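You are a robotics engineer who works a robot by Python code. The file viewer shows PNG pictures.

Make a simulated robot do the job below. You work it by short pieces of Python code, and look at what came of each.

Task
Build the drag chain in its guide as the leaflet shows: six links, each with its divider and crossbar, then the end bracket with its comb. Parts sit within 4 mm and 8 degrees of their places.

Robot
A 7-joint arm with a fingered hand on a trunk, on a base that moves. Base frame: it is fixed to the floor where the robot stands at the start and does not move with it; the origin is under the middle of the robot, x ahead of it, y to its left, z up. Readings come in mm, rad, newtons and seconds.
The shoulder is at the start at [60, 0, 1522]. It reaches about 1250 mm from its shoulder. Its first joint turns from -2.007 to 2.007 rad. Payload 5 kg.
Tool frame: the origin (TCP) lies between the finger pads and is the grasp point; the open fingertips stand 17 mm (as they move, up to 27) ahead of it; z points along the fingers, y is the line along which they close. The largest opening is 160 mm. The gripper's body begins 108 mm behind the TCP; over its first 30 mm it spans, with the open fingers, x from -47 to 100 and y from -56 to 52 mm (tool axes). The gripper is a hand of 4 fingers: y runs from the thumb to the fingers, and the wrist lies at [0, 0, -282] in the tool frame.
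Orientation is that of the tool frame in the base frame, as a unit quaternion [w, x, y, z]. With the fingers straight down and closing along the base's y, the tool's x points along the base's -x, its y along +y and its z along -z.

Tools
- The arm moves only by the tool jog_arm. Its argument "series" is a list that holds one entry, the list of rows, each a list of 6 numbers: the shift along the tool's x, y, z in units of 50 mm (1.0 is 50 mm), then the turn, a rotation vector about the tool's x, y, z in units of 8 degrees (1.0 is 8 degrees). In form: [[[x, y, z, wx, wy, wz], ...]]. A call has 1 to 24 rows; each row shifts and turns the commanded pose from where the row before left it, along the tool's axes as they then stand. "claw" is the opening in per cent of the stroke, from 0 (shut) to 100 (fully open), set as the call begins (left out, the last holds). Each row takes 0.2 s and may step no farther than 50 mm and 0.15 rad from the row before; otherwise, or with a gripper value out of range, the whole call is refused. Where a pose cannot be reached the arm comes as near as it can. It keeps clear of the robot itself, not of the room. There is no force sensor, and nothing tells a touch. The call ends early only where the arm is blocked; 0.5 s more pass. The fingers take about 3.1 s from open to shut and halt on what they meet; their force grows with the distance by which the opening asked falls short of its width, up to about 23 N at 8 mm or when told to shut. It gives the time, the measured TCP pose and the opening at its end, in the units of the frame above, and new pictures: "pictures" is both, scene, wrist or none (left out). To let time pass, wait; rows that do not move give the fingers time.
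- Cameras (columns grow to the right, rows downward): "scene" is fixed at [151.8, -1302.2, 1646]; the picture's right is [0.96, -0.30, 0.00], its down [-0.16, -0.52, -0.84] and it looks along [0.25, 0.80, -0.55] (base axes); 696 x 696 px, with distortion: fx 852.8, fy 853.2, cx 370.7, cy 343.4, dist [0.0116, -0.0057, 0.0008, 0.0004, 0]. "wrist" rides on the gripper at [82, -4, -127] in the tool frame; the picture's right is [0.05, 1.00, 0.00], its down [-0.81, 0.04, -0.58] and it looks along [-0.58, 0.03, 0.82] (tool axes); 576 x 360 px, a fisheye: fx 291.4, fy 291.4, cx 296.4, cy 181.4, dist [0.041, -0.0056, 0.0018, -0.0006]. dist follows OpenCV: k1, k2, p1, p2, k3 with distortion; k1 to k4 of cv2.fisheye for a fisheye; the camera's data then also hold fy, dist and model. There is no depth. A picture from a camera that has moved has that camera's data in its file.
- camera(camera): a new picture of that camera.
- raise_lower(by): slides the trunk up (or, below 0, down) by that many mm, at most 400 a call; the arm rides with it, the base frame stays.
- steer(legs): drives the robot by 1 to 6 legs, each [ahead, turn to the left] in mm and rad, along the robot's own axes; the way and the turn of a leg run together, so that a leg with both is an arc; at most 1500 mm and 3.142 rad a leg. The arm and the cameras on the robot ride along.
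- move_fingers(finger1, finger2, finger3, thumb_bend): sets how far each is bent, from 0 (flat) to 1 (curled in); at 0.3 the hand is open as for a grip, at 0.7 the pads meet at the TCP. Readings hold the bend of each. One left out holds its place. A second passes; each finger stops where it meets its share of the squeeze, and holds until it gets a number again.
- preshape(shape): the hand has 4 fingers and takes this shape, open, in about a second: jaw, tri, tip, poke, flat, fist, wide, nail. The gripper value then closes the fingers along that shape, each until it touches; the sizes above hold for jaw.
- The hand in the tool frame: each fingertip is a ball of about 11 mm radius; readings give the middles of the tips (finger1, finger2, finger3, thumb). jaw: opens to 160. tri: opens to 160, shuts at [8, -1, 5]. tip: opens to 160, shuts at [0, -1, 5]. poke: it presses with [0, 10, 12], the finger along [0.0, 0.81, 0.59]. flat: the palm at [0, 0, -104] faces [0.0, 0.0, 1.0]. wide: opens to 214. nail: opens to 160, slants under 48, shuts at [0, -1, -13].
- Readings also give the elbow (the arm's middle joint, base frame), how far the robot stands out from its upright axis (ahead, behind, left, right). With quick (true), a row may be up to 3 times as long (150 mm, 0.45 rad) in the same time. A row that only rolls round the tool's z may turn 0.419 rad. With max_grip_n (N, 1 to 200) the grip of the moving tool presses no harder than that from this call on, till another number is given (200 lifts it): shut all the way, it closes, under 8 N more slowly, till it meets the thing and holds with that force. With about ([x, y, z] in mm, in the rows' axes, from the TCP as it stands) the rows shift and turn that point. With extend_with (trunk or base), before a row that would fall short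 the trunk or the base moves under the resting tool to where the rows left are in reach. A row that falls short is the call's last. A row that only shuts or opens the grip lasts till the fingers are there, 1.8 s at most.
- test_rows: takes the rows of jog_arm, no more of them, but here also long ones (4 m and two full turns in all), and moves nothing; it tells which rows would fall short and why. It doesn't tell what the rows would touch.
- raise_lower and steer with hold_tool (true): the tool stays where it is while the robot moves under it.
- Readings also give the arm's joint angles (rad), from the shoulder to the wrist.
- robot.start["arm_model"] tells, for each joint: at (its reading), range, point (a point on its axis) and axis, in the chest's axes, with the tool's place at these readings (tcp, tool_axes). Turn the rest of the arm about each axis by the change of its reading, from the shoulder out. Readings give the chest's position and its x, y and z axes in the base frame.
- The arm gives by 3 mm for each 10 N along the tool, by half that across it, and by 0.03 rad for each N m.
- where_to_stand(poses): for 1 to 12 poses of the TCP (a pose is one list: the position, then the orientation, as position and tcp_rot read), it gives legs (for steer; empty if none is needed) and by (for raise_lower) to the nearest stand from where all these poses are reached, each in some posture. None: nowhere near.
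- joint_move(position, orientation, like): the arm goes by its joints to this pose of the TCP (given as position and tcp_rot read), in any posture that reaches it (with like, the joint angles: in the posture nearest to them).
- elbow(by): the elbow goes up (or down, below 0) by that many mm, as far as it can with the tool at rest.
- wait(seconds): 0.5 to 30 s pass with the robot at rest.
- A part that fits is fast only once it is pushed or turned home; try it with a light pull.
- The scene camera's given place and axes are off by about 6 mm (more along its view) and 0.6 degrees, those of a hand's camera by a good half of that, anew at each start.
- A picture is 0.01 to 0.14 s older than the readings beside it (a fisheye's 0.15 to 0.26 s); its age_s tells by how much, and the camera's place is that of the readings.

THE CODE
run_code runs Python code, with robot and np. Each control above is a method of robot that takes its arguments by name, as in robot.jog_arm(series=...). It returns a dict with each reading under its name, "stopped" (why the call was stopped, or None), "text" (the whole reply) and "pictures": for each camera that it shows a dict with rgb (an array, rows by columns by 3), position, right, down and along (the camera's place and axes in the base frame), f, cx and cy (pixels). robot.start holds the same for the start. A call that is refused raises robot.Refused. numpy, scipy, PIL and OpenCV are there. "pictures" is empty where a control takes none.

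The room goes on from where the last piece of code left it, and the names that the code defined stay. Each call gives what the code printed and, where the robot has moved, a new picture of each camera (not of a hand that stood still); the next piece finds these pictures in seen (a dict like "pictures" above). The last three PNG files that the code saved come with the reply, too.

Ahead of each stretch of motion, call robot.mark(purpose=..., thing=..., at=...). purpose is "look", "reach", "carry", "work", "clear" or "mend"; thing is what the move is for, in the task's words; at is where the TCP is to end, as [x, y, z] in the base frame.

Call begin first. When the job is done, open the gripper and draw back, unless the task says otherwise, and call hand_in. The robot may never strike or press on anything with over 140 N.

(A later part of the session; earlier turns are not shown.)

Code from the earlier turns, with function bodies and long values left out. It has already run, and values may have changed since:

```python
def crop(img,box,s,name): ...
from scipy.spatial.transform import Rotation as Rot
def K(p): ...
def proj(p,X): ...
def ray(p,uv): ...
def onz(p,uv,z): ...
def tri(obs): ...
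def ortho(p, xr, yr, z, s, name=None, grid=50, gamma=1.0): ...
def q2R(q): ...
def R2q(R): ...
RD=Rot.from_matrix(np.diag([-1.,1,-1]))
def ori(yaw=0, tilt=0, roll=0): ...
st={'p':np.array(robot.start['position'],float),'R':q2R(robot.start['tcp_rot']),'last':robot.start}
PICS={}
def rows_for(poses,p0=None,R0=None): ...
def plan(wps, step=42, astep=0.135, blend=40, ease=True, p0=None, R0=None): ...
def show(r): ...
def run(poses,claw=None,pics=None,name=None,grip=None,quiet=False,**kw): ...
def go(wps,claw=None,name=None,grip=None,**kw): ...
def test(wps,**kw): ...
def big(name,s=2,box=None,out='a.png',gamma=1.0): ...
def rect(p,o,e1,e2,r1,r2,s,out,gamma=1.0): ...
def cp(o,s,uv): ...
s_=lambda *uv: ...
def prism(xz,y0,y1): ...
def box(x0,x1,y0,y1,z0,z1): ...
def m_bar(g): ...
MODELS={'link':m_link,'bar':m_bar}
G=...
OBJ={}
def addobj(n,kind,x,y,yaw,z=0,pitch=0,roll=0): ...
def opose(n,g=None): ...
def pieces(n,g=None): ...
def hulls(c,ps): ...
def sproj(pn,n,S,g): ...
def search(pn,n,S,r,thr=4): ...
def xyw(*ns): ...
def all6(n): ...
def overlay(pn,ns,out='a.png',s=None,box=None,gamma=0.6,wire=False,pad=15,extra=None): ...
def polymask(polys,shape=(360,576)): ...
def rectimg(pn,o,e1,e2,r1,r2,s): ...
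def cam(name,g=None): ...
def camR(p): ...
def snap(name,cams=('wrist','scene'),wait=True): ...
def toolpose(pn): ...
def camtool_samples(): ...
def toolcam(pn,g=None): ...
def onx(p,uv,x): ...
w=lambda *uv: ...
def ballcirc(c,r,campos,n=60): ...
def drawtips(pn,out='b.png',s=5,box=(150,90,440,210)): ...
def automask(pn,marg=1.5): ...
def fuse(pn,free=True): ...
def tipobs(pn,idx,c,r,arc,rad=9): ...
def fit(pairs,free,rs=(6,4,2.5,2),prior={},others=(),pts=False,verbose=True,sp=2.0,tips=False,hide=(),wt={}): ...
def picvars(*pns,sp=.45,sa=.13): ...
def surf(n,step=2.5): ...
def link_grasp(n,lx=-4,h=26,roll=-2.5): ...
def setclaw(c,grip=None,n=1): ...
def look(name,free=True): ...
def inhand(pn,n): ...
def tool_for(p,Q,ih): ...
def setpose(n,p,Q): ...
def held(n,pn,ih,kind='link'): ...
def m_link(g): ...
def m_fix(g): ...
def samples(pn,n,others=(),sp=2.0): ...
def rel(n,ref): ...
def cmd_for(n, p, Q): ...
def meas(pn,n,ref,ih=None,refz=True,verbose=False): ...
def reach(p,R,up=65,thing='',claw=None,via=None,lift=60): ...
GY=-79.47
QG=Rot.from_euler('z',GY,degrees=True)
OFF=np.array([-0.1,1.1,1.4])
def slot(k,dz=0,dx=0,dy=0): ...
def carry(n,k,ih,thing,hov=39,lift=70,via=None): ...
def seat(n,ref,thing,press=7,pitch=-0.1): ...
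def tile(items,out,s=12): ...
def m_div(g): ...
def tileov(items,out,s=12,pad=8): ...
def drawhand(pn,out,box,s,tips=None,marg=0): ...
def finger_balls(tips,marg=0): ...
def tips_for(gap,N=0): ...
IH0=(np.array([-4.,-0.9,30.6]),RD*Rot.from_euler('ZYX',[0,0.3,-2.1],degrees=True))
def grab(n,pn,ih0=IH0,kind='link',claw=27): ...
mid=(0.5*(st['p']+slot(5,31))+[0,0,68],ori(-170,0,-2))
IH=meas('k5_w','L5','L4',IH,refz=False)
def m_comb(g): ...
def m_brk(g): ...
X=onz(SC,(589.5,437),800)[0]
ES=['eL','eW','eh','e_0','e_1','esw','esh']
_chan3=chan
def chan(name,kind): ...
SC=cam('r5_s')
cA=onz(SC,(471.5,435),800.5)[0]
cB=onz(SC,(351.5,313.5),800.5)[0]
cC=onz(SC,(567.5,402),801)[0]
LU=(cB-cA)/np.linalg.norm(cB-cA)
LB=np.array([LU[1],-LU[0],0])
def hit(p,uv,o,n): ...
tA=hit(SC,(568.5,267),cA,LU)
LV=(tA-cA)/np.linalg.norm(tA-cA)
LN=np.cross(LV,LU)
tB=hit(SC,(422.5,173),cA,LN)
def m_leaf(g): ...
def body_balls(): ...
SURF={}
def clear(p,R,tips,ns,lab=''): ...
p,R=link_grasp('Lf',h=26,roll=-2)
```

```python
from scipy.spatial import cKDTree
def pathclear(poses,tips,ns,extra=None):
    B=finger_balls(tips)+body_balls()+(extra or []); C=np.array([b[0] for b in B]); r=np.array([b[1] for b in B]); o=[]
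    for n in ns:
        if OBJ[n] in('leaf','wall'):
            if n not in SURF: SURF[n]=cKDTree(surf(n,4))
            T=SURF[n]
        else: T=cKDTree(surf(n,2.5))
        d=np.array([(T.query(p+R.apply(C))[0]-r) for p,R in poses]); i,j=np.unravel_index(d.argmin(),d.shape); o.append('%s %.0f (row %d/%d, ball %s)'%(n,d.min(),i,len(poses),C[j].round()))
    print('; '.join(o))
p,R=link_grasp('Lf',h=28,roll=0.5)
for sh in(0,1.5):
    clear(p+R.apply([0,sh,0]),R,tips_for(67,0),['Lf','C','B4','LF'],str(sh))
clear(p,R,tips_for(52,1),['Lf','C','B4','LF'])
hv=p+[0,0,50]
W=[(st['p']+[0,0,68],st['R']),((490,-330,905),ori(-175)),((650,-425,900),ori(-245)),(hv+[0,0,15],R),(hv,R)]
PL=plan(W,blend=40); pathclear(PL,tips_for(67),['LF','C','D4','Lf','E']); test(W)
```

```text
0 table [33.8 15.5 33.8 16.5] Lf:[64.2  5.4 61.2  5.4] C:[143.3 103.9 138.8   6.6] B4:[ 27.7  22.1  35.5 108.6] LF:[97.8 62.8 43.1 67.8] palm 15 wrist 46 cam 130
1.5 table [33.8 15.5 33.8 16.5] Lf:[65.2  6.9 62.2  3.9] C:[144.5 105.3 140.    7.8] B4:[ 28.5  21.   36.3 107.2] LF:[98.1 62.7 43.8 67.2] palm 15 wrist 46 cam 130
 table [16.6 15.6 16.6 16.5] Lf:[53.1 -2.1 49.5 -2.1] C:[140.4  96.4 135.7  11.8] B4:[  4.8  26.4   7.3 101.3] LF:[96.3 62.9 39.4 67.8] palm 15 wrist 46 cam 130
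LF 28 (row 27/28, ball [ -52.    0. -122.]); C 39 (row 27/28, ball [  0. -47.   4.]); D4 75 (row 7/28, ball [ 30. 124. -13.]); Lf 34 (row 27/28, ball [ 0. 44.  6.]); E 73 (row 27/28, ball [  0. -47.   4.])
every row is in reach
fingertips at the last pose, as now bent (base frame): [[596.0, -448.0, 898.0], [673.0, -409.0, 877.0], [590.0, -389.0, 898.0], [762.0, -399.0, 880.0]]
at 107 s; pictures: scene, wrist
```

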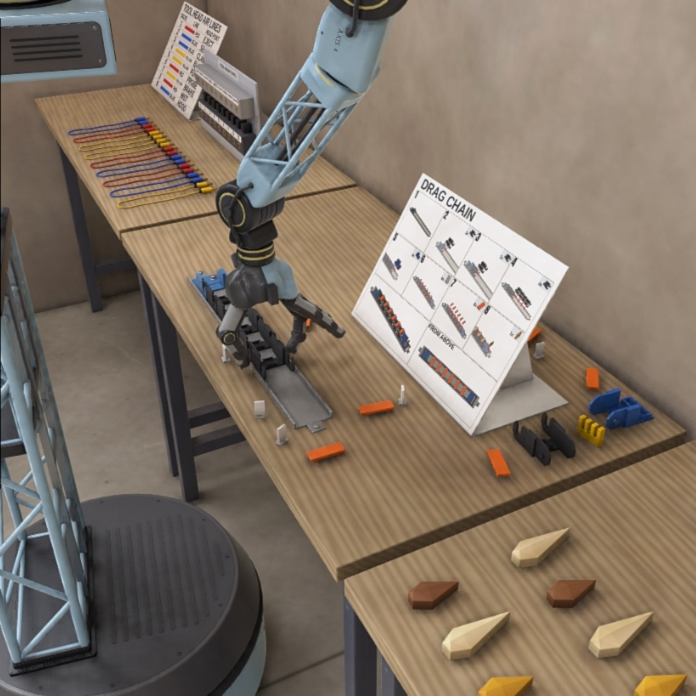

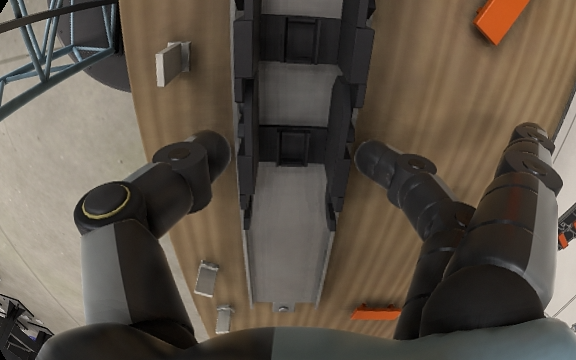

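```python
robot.mark(purpose='reach',thing='link 6',at=p.tolist())
run(PL); look('p6'); print(st['last']['elbow'],st['last']['joint angles'])
fit([('p6_w','Lf')],xyw('Lf'),rs=(5,3,2)); fit([('p6_w','C')],xyw('C'),rs=(5,3,2),sp=1); fit([('p6_w','E')],xyw('E'),rs=(5,3,2),sp=1); fit([('p6_w','B4')],xyw('B4'),rs=(5,3,2),sp=1)
overlay('p6_w',['Lf','C','E','B4','B5','D5','LF'],'a.png',box=(0,0,576,360),s=2.6)
```

```text
t 114.1 pos [ 716.1 -404.4  884.4] err [-0.54  0.95  1.19] rot err(deg, base) [ 0.45  0.2  -0.07] gap 66.8 stopped None
[426.9, -344.6, 1521.8] [0.792, 1.499, 0.415, 1.164, 2.395, -0.62, -0.23]
n 239 med 0.22 Lf.x=715.89(0.04) Lf.y=-400.82(0.06) Lf.yaw=96.29(0.07)
n 234 med 0.3 C.x=793.18(0.05) C.y=-402.60(0.07) C.yaw=19.02(0.23)
n 269 med 0.12 E.x=871.51(0.07) E.y=-364.30(0.05) E.yaw=7.18(0.09)
n 184 med 0.5 B4.x=629.46(0.07) B4.y=-421.71(0.07) B4.yaw=-6.98(0.27)
at 115 s; pictures: scene, wrist, a.png
```

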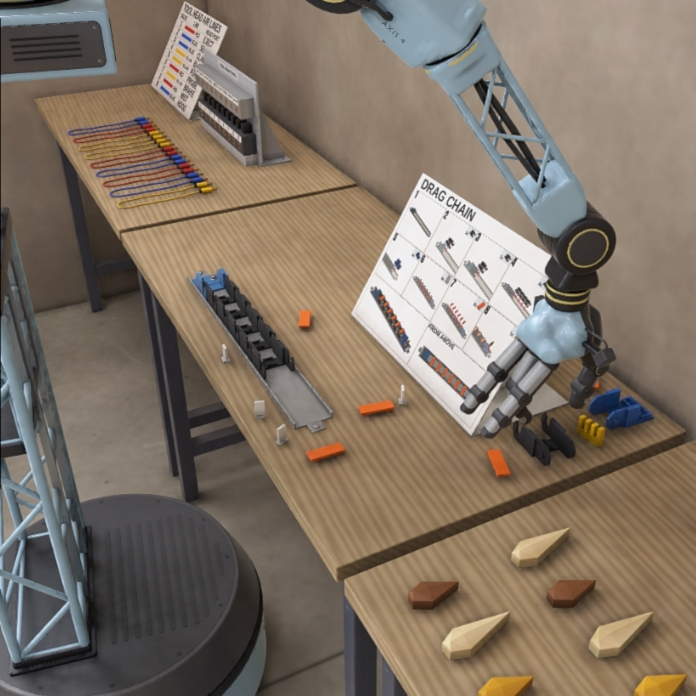

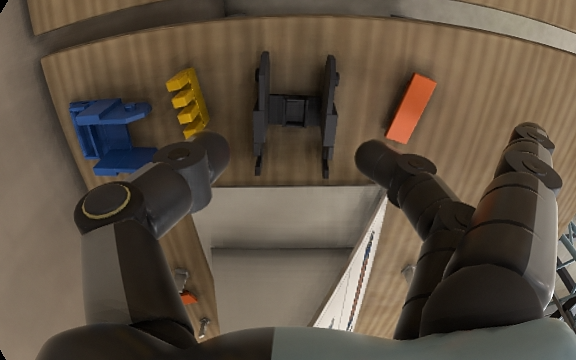

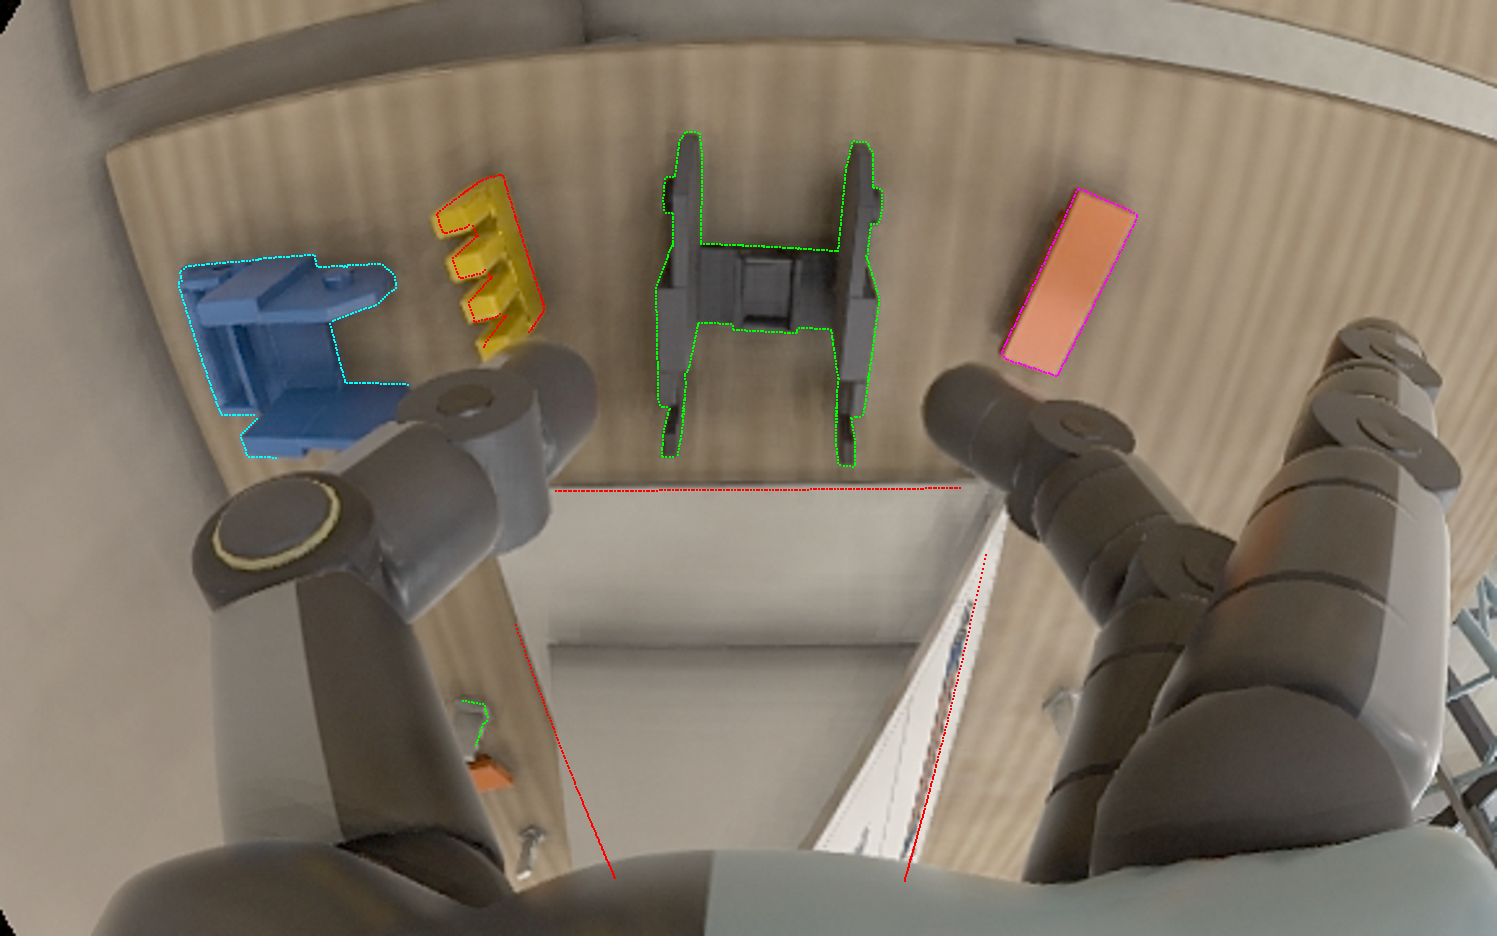

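```python
c6=cam('p6_w'); print('D6',onz(c6,(204.5,320.5),802),'top',onz(c6,(201.5,334.5),831),'B6',onz(c6,(189.5,298),810),'gusset',onz(c6,(211.5,247.5),802),onz(c6,(353,247.5),802),onz(c6,(218,330),900))
p,R=link_grasp('Lf',h=28,roll=0.5); p=p+R.apply([0,1.0,0])-[0,0,0.5]
clear(p,R,tips_for(67,0),['Lf','C','B4','LF'])
go([(p+[0,0,16],R),(p,R)],step=16)
IH1=(np.array([-4.,-0.9,32.6]),RD*Rot.from_euler('ZYX',[0,0.3,0.3],degrees=True))
IH=grab('L6','g6',IH1)
overlay('g6_w',['C','B4'],'a.png',box=(100,40,500,240))
```

```text
D6 [[802.6  -41.36 802.  ]] top [[800.95 -50.33 831.  ]] B6 [[ 816.36 -121.29  810.  ]] gusset [[ 781.91 -228.81  802.  ]] [[ 627.83 -257.51  802.  ]] [[ 756.15 -231.56  900.  ]]
 table [33.3 15.  33.3 16. ] Lf:[64.5  6.4 61.5  4.4] C:[143.1 103.9 138.5   6.4] B4:[ 28.   21.   35.6 107.6] LF:[97.4 61.8 43.1 66.8] palm 15 wrist 46 cam 129
t 116.1 pos [ 715.3 -402.7  832.7] err [ 0.6   2.28 -0.01] rot err(deg, base) [0.05 0.1  0.2 ] gap 66.8 stopped None
claw 27 t 117.4 gap 51.2 tips [-0.1, 35.0, 5.6] [-0.4, -38.6, 4.3] None
n 284 med 0.23 L6.x=714.67(0.05) L6.y=-401.38(0.10) L6.z=1.08(0.17) L6.yaw=96.24(0.05) L6.pitch=0.46(0.24) L6.roll=0.33(0.14)
[-2.71  0.35 32.04] [-0.21  0.59  0.76]
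at 118 s; pictures: scene, wrist, b.png, a.png
```

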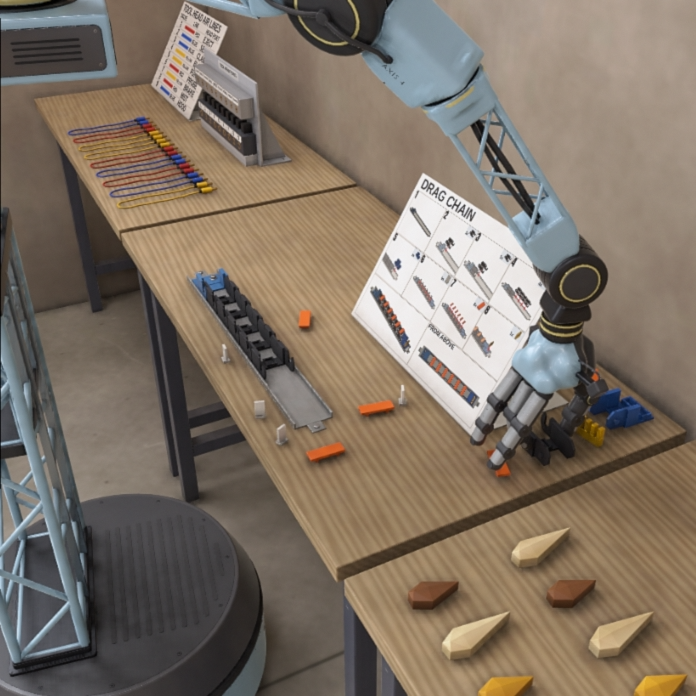

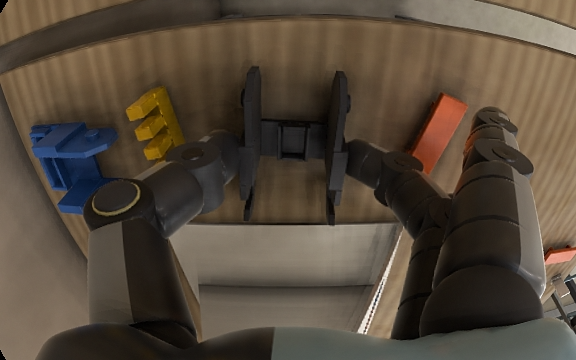

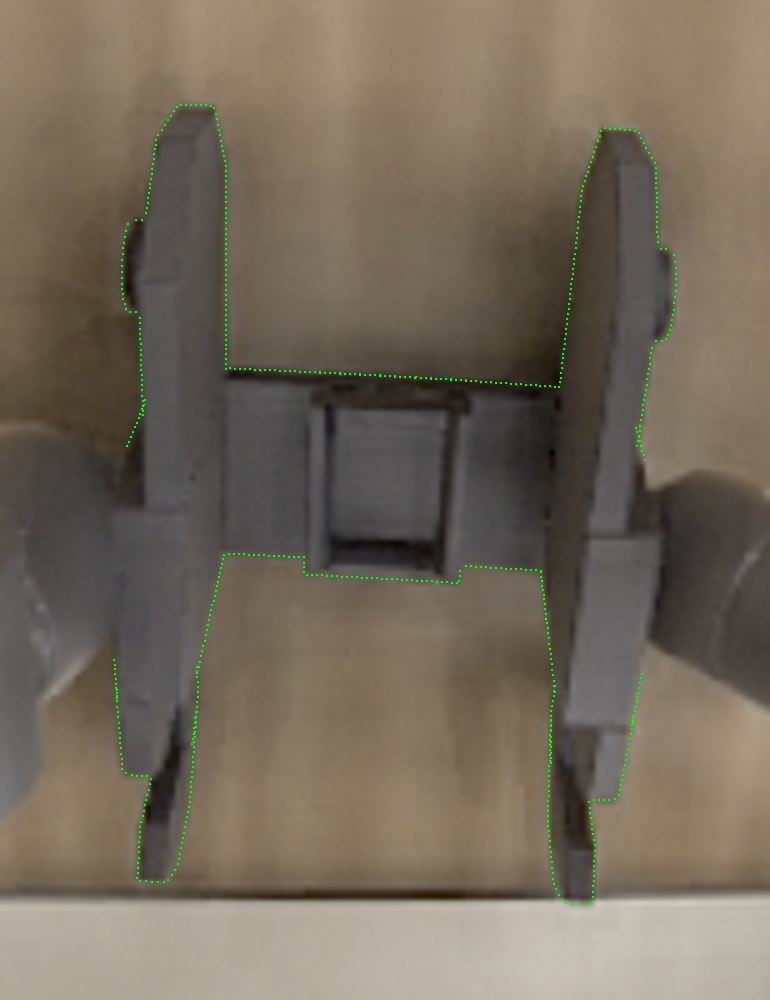

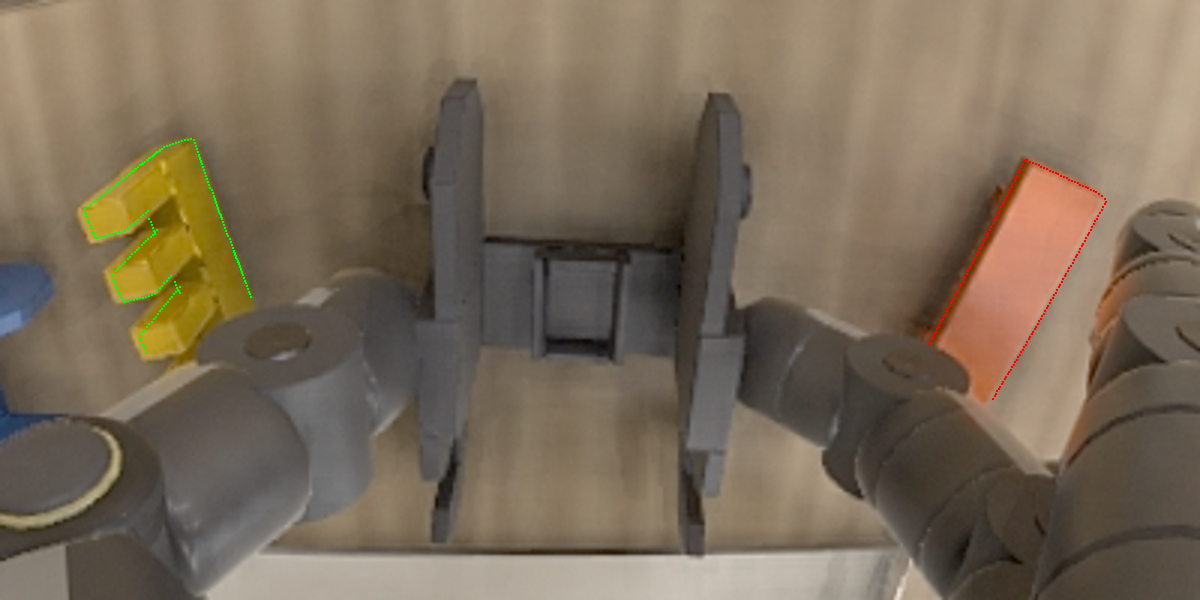

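```python
tp,tR=tool_for(slot(6,39),QG,IH); tp=tp-OFF
via=[((650,-428,900),ori(-245)),((490,-340,903),ori(-175))]
ex=[(np.array([x,y,15.]),22) for x in(-35,0,30) for y in(-15,15)]
pathclear(plan([(st['p']+[0,0,68],st['R'])]+via+[(tp+[0,0,22],tR),(tp,tR)],blend=25),tips_for(52,1),['LF','D4','D2','D3'],ex)
carry('L6',6,IH,'link 6',via=via,lift=68)
look('k6'); setpose('L5',slot(5),QG)
IH=meas('k6_w','L6','L5',IH,refz=False)
overlay('k6_w',['L6','L5'],'a.png',pad=20)
```

```text
LF 19 (row 0/28, ball [ -52.    0. -122.]); D4 56 (row 20/28, ball [30. 95.  4.]); D2 40 (row 27/28, ball [-35. -15.  15.]); D3 56 (row 20/28, ball [-35. -15.  15.])
t 124.5 pos [ 368.6 -115.4  872.8] err [0.71 1.19 0.59] rot err(deg, base) [ 0.01 -0.05 -0.03] gap 50.4 stopped None
rel [62.3   1.28 38.05] [-0.18  0.69 -0.22] inhand [-2.56  0.58 32.23] [-0.25  1.24  0.42] ref [356.87 -57.75 802.6 ] -79.49
at 125 s; pictures: scene, wrist, a.png
```

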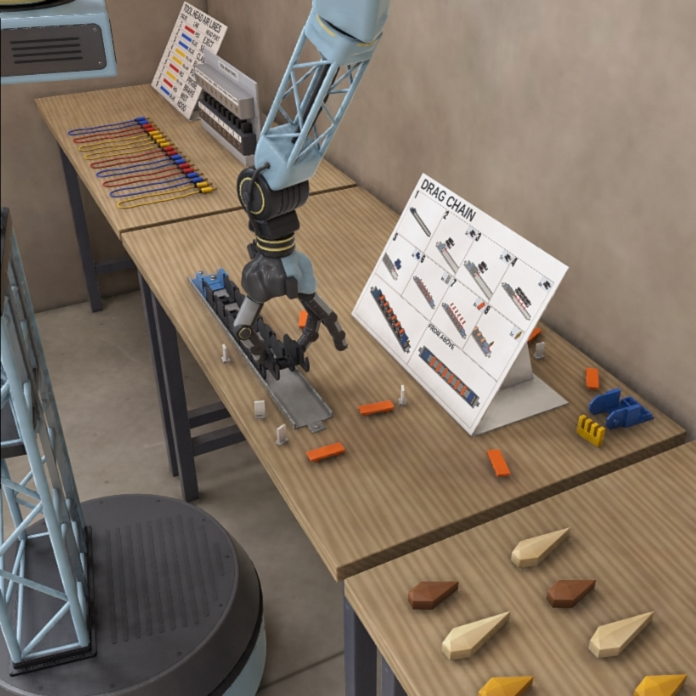

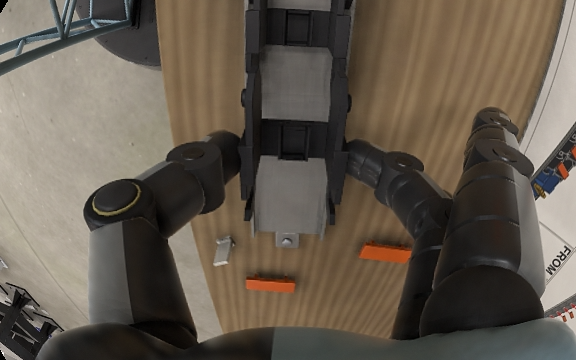

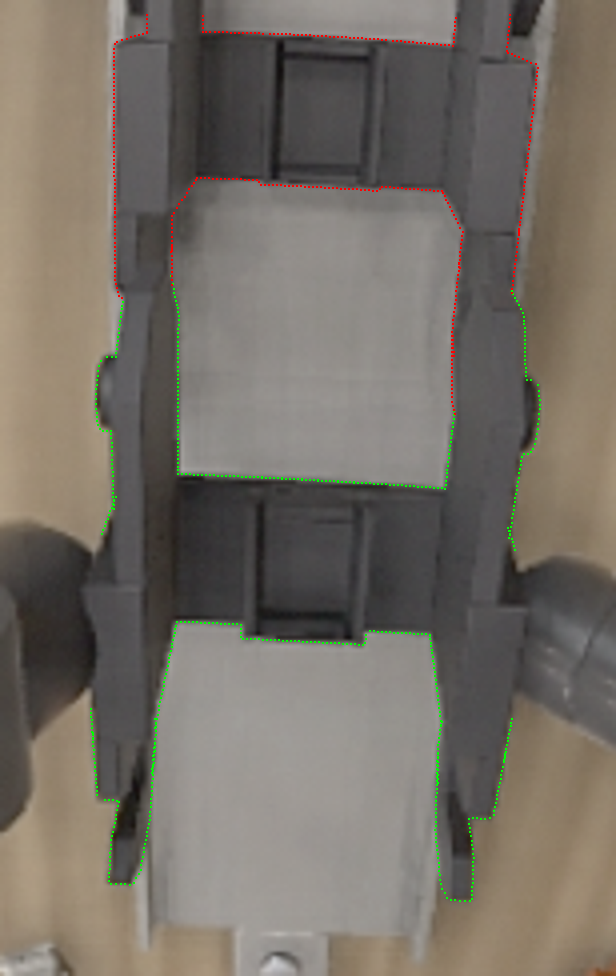

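```python
def seat(n,ref,thing,press=4,pitch=0.1):
    p0,Q0=opose(ref); Qm=Rot.from_euler('z',0.5*(G[ref+'.yaw']+GY),degrees=True)
    tgt=p0+Qm.apply([31,0,0])+QG.apply([31,0,0.4])
    ph,Rh=cmd_for(n,tgt,QG*Rot.from_euler('ZYX',[0,pitch,-0.25],degrees=True))
    robot.mark(purpose='work',thing=thing,at=ph.tolist())
    z=st['p'][2]-ph[2]
    zs=[z-1.2,z-4]+list(np.arange(z-10,3,-8))+list(np.linspace(1.5,-press,3))
    run([(ph+[0,0,d],Rh) for d in zs]); return ph,Rh
ph,Rh=seat('L6','L5','link 6',press=4)
look('k6b',free=False); meas('k6b_w','L6','L5',IH)
if abs(rel('L6','L5')[0][2])<1.2:
    robot.mark(purpose='clear',thing='link 6',at=(st['p']+[0,0,50]).tolist())
    setclaw(42); look('r6'); meas('r6_w','L6','L5')
    fit([('r6_w','D2'),('k5_w','D2'),('r5_w','D2')],xyw('D2'),rs=(5,3,2),sp=1); fit([('r6_w','D3'),('k6_w','D3'),('k5_w','D3')],xyw('D3'),rs=(5,3,2),sp=1)
    tileov([('r6_w','D2'),('k5_w','D2'),('r5_w','D2'),('r6_w','D3'),('k6_w','D3'),('k5_w','D3'),('r5_w','D1'),('k5_w','D1')],'a.png',10,6)
```

```text
t 127.0 pos [ 365.9 -115.4  834.9] err [-0.62  0.81  4.36] rot err(deg, base) [ 0.28 -0.   -0.06] gap 50.8 stopped None
rel [61.9   0.17  0.3 ] [ 0.03  0.37 -0.08] inhand [-2.45  0.86 31.87] [-0.26  1.39  0.67] ref [355.73 -57.41 802.78] -79.91
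claw 42 t 129.2 gap 67.4 tips [-0.3, 44.6, 5.8] [0.5, -46.1, 4.1] None
rel [61.74  0.29  0.61] [ 0.06  0.44 -0.14] inhand [-2.01  0.79 28.25] [-0.22  1.53  0.63] ref [355.61 -57.38 802.49] -79.86
n 280 med 0.32 D2.x=312.29(0.05) D2.y=-195.36(0.12) D2.yaw=-9.11(1.01)
n 252 med 0.41 D3.x=331.02(0.07) D3.y=-271.96(0.20) D3.yaw=45.94(0.67)
at 130 s; pictures: scene, wrist, a.png
```

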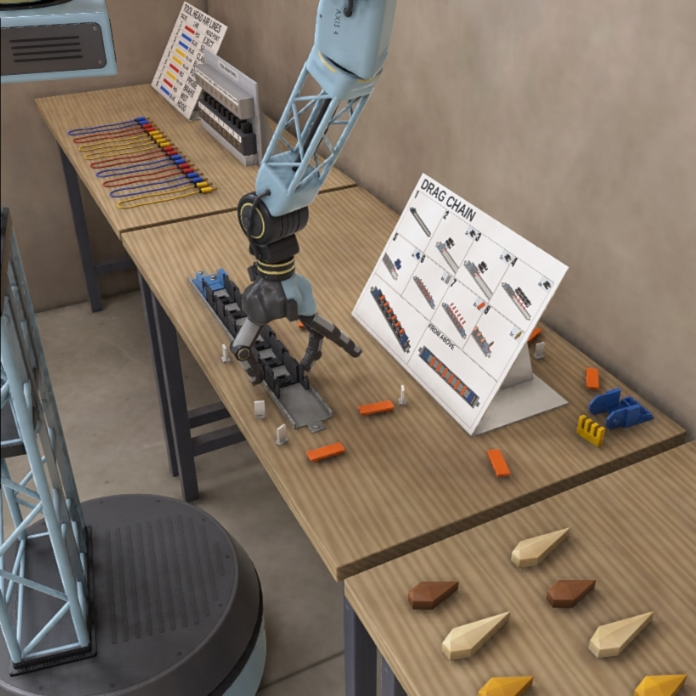

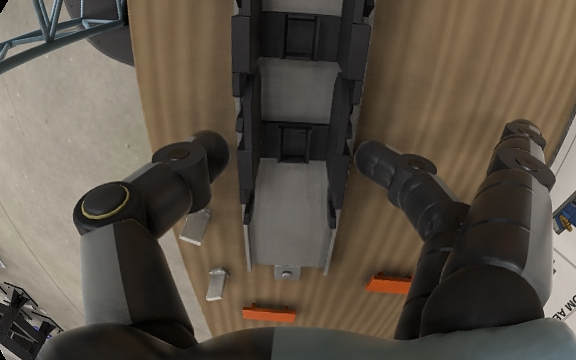

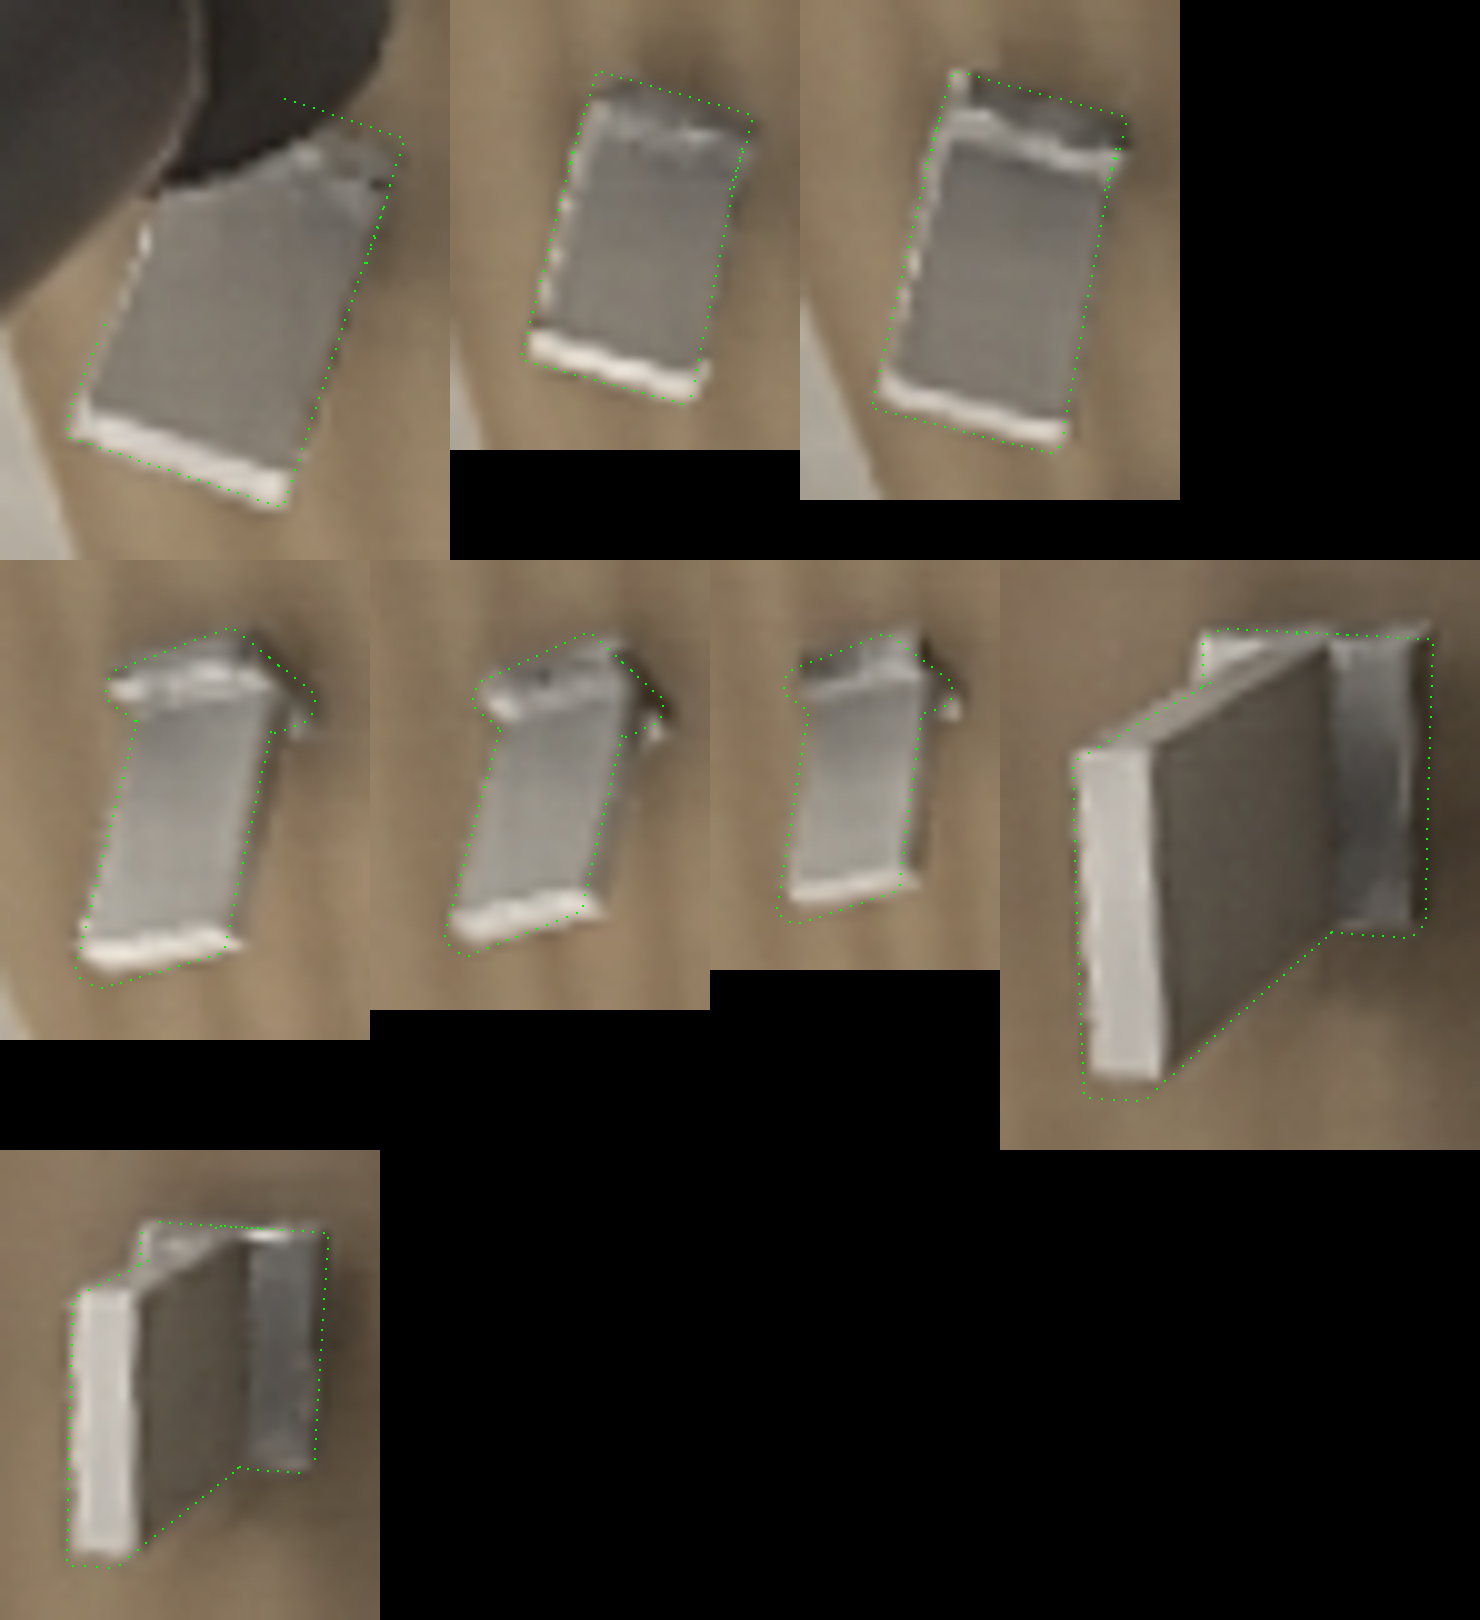

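```python
big('p6_w',5,(0,0,290,110),'a.png',0.7); big('s0_w',5,(320,60,440,330),'b.png',0.7); big('l1_w',5,(160,0,300,330),'c.png',0.7)
```

```text
at 130 s; pictures: a.png, b.png, c.png
```

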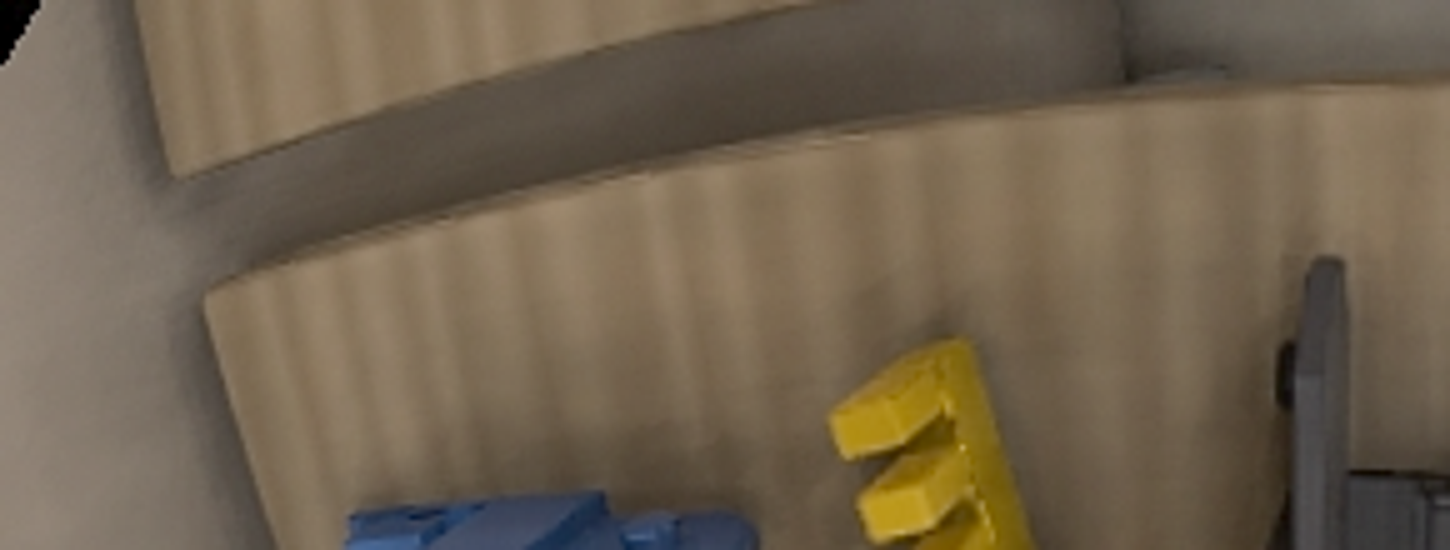

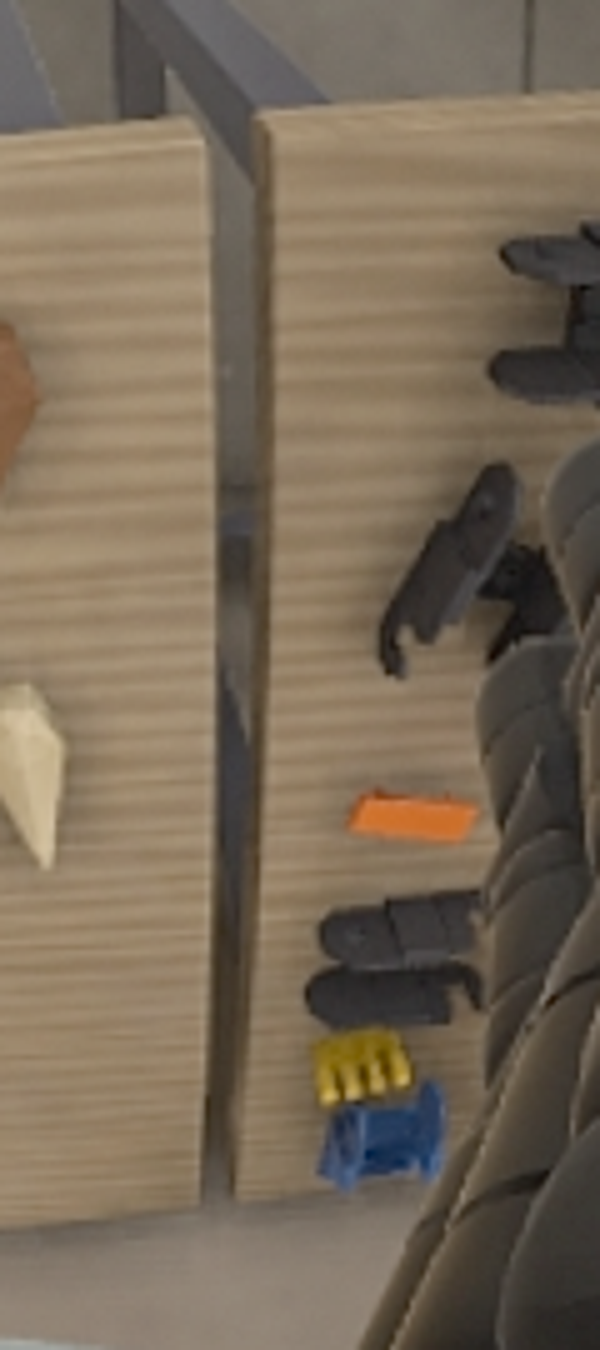

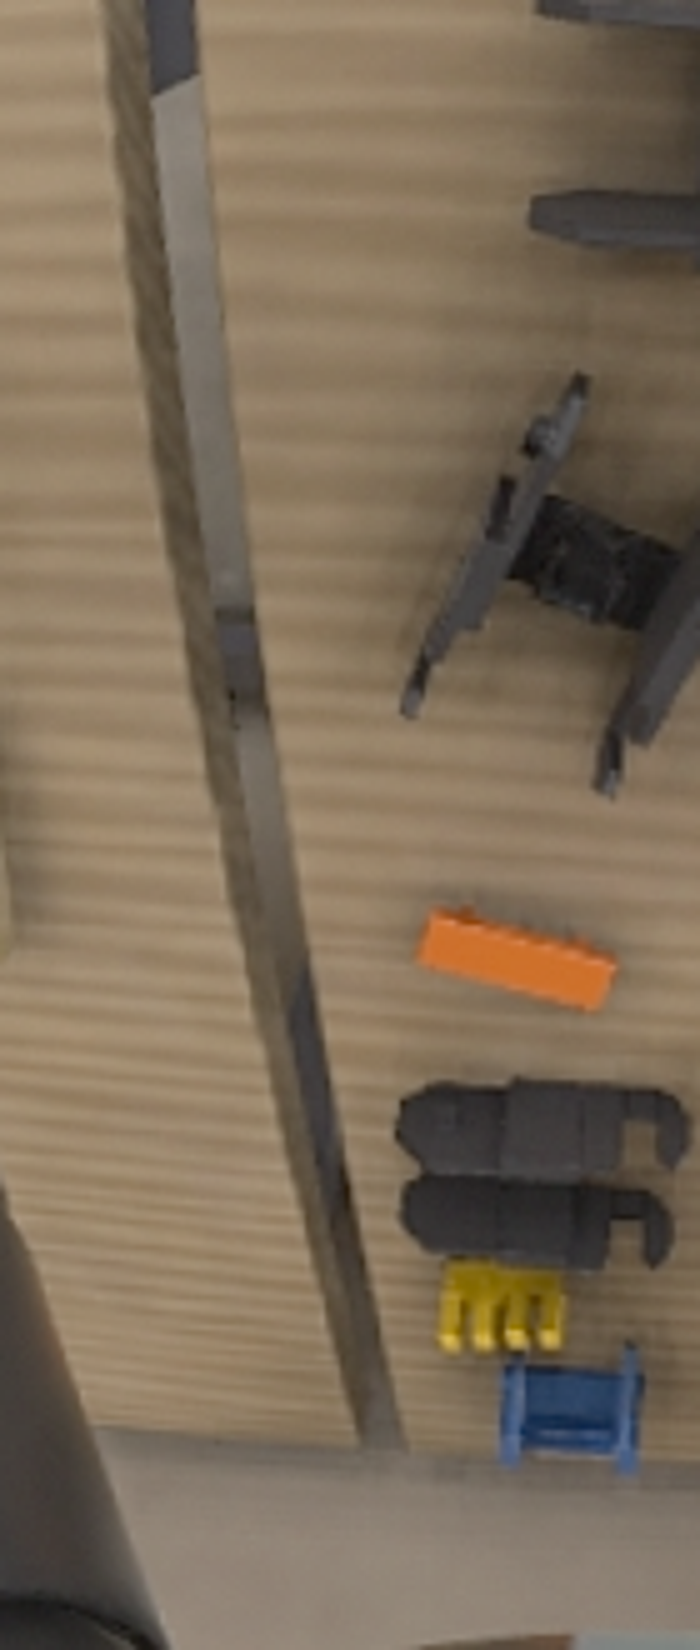

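```python
TE=onz(c6,(41,59.5),800.3)[0]; print('table corner',TE)
J=onz(c6,(224.5,10),0)[0]; print(J,(J-TE)@LB)
big('g6_w',6,(150,0,330,40),'a.png',0.6)
print([ (onz(SC,uv,800.3)[0]-TE)@LB for uv in[(685,430),(560,333),(356,185)]])
```

```text
table corner [ 950.84 -426.76  800.3 ]
[ 962.71 -412.61    0.  ] 14.272854134301776
[np.float64(2.504351952648234), np.float64(9.41946869627646), np.float64(-4.44963341403188)]
at 130 s; pictures: a.png
```

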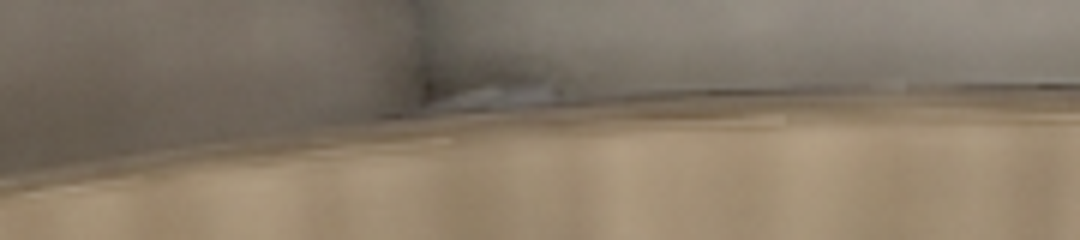

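```python
def m_wall(g):
    o=TE+10*LB; a=[o+LU*s+[0,0,z] for s,z in((-300,-20),(700,-20),(700,600),(-300,600))]
    return [np.array(a+[x+LB*4 for x in a])-[0,0,G['zt']]]
MODELS['wall']=m_wall; addobj('W','wall',0,0,0)
gA=onz(c6,(211.5,247.5),802)[0]; gs=(gA-cA)@LU; gb=(gA-cA)@LB; gt=hit(c6,(218,330),gA,LU); print(gs,gb,(gt-cA)@LB,gt[2]-800)
def m_leaf(g):
    a=[cA,cB,cB+tA-cA,tA]; sl=np.array(a+[x-5*LN for x in a]); sl[4:6,2]=800
    b=[cA,cB,cB+cC-cA,cC]; bs=np.array(b+[x+[0,0,2] for x in b]); out=[sl,bs]
    for s in(gs,422-gs-3):
        t=[cA+LU*s,cA+LU*s+LB*gb,cA+LU*s+LV*250]; out.append(np.array(t+[x+LU*3 for x in t]))
    return [v-[0,0,G['zt']] for v in out]
MODELS['leaf']=m_leaf; SURF.clear()
def link_grasp(n,lx=-4,h=26,roll=-2.5,tilt=0):
    p,R=opose(n); Rt=ori(G[n+'.yaw'],tilt,roll); c=p+R.apply([lx,0,h]); return c-Rt.apply([0,-0.6,4.9]),Rt
fit([('p6_w','E'),('g6_w','E'),('r6_s','E')],xyw('E'),rs=(3,2),sp=1.5)
for tilt in(0,4,7):
    p,R=link_grasp('E',lx=-3,h=28,roll=0,tilt=tilt)
    clear(p,R,tips_for(67,0),['E','C','B5','LF','W'],str(tilt)); clear(p,R,tips_for(52,1),['B5','LF','W'],str(tilt))
p,R=link_grasp('E',lx=-3,h=28,roll=0,tilt=4)
test([(st['p']+[0,0,68],st['R']),((600,-420,905),ori(-20)),(p+[0,0,60],R),(p,R)])
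Rt=ori(GY,4,0); pt=slot(7)+QG.apply([-3,0,28])-Rt.apply([0,-0.6,4.9])
for gap in(52,61): clear(pt,Rt,tips_for(gap,1),['D2','D3','B2'],str(gap))
overlay('r6_s',['LF'],'a.png',wire=True,box=(450,280,620,450),s=6)
```

```text
80.70795995960701 176.9194970543013 150.46299020079735 100.95160973855218
n 481 med 0.21 E.x=871.66(0.06) E.y=-364.51(0.05) E.yaw=7.11(0.08)
0 table [34.9 15.9 34.9 16.1] E:[64.1  5.5 62.7  5.4] C:[ 99.4  84.3 135.7  57.5] B5:[ 46.6  18.6  23.1 103.2] LF:[ 39.   49.4  84.4 112.3] palm 69 wrist 49 cam 59 W:[88.4 60.5 28.5 60.1] palm 13 wrist 7 cam 127
0 table [17.4 15.9 17.4 16.1] B5:[23.9 23.   5.6 95.8] LF:[ 23.8  52.   76.1 105.7] palm 69 wrist 49 cam 59 W:[88.8 60.6 28.9 60.1] palm 13 wrist 7 cam 127
4 table [32.8 15.9 37.  16.1] E:[62.7  5.5 63.3  5.4] C:[ 96.   84.4 132.9  56.4] B5:[ 46.1  18.7  25.1 103.2] LF:[ 36.5  49.4  84.1 112.3] palm 61 wrist 35 cam 56 W:[90.7 63.1 31.  68.1] palm 22 wrist 27 cam 137
4 table [15.3 15.9 19.5 16.1] B5:[23.  23.2  7.7 95.9] LF:[ 22.3  51.7  76.7 105.7] palm 61 wrist 35 cam 56 W:[90.9 63.4 31.1 68.1] palm 22 wrist 27 cam 137
7 table [31.1 15.9 38.4 16.1] E:[61.5  5.5 63.8  5.4] C:[ 93.4  84.4 130.5  55.4] B5:[ 45.7  18.7  26.6 103.2] LF:[ 34.7  49.3  83.9 112.3] palm 56 wrist 25 cam 54 W:[92.2 64.  32.8 69.3] palm 29 wrist 42 cam 145
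7 table [13.8 15.9 21.1 16.1] B5:[22.2 23.3  9.2 95.9] LF:[ 21.3  51.3  77.  105.7] palm 56 wrist 25 cam 54 W:[91.7 64.3 32.3 68.9] palm 29 wrist 42 cam 145
every row is in reach
fingertips at the last pose, as now bent (base frame): [[823.0, -247.0, 843.0], [863.0, -319.0, 828.0], [882.0, -236.0, 850.0], [874.0, -408.0, 830.0]]
52 table [17.6 18.2 21.8 18.4] D2:[134.9  87.3 131.8   7. ] D3:[166.8 113.4 138.2  67.5] B2:[ 90.7  68.6  35.3 124.1]
61 table [17.6 18.2 21.8 18.4] D2:[134.9  91.8 131.8   3.9] D3:[166.8 116.9 138.2  67. ] B2:[ 90.7  67.3  35.3 127.9]
at 130 s; pictures: scene, wrist, a.png
```

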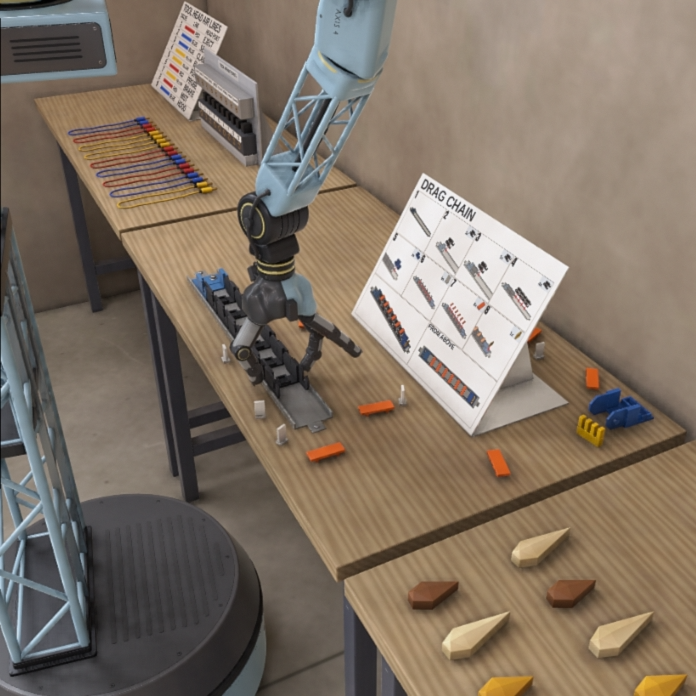

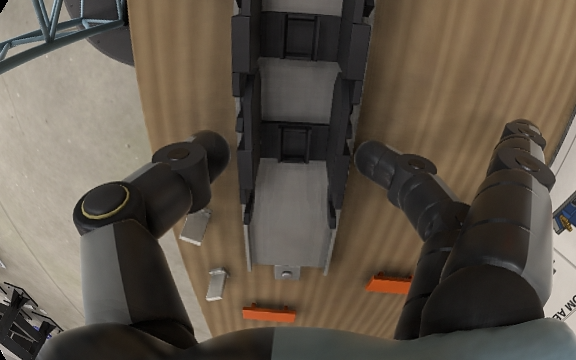

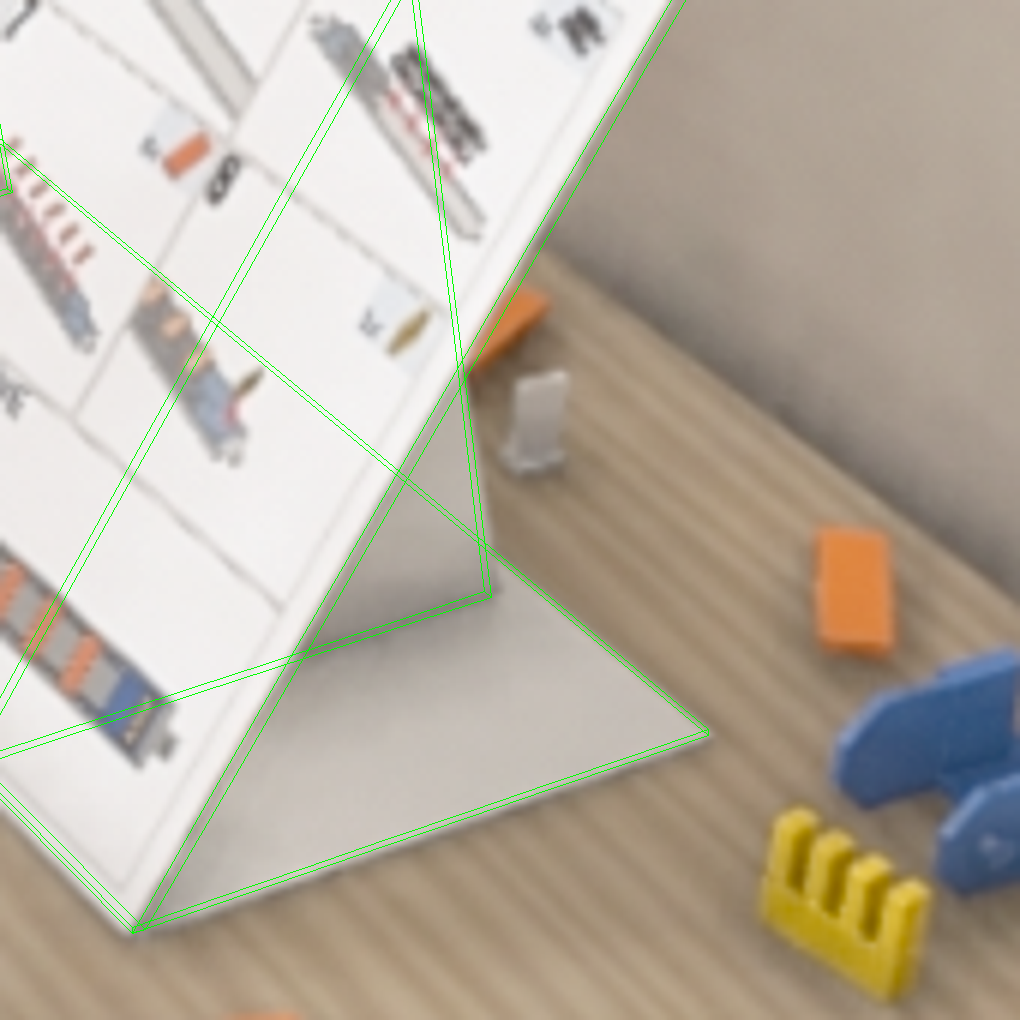

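```python
p,R=link_grasp('E',lx=-3,h=28,roll=0,tilt=4)
VE=[((570,-430,900),ori(-45,0)),((790,-485,900),ori(-3,3)),((862,-425,895),ori(7,4))]
W=[(st['p']+[0,0,68],st['R'])]+VE+[(p+[0,0,58],R),(p+[0,0,45],R)]
PL=plan(W,blend=45); pathclear(PL,tips_for(67),['LF','W','C','D4','E']); test(W)
```

```text
LF -10 (row 12/21, ball [ 30. 124. -13.]); W 22 (row 20/21, ball [ -52.    0. -122.]); C 48 (row 16/21, ball [ 0. 44.  6.]); D4 65 (row 5/21, ball [ 0. 44.  6.]); E 29 (row 20/21, ball [ 0. 44.  6.])
every row is in reach
fingertips at the last pose, as now bent (base frame): [[823.0, -247.0, 888.0], [863.0, -319.0, 873.0], [882.0, -236.0, 895.0], [874.0, -408.0, 875.0]]
at 130 s; pictures: scene, wrist
```

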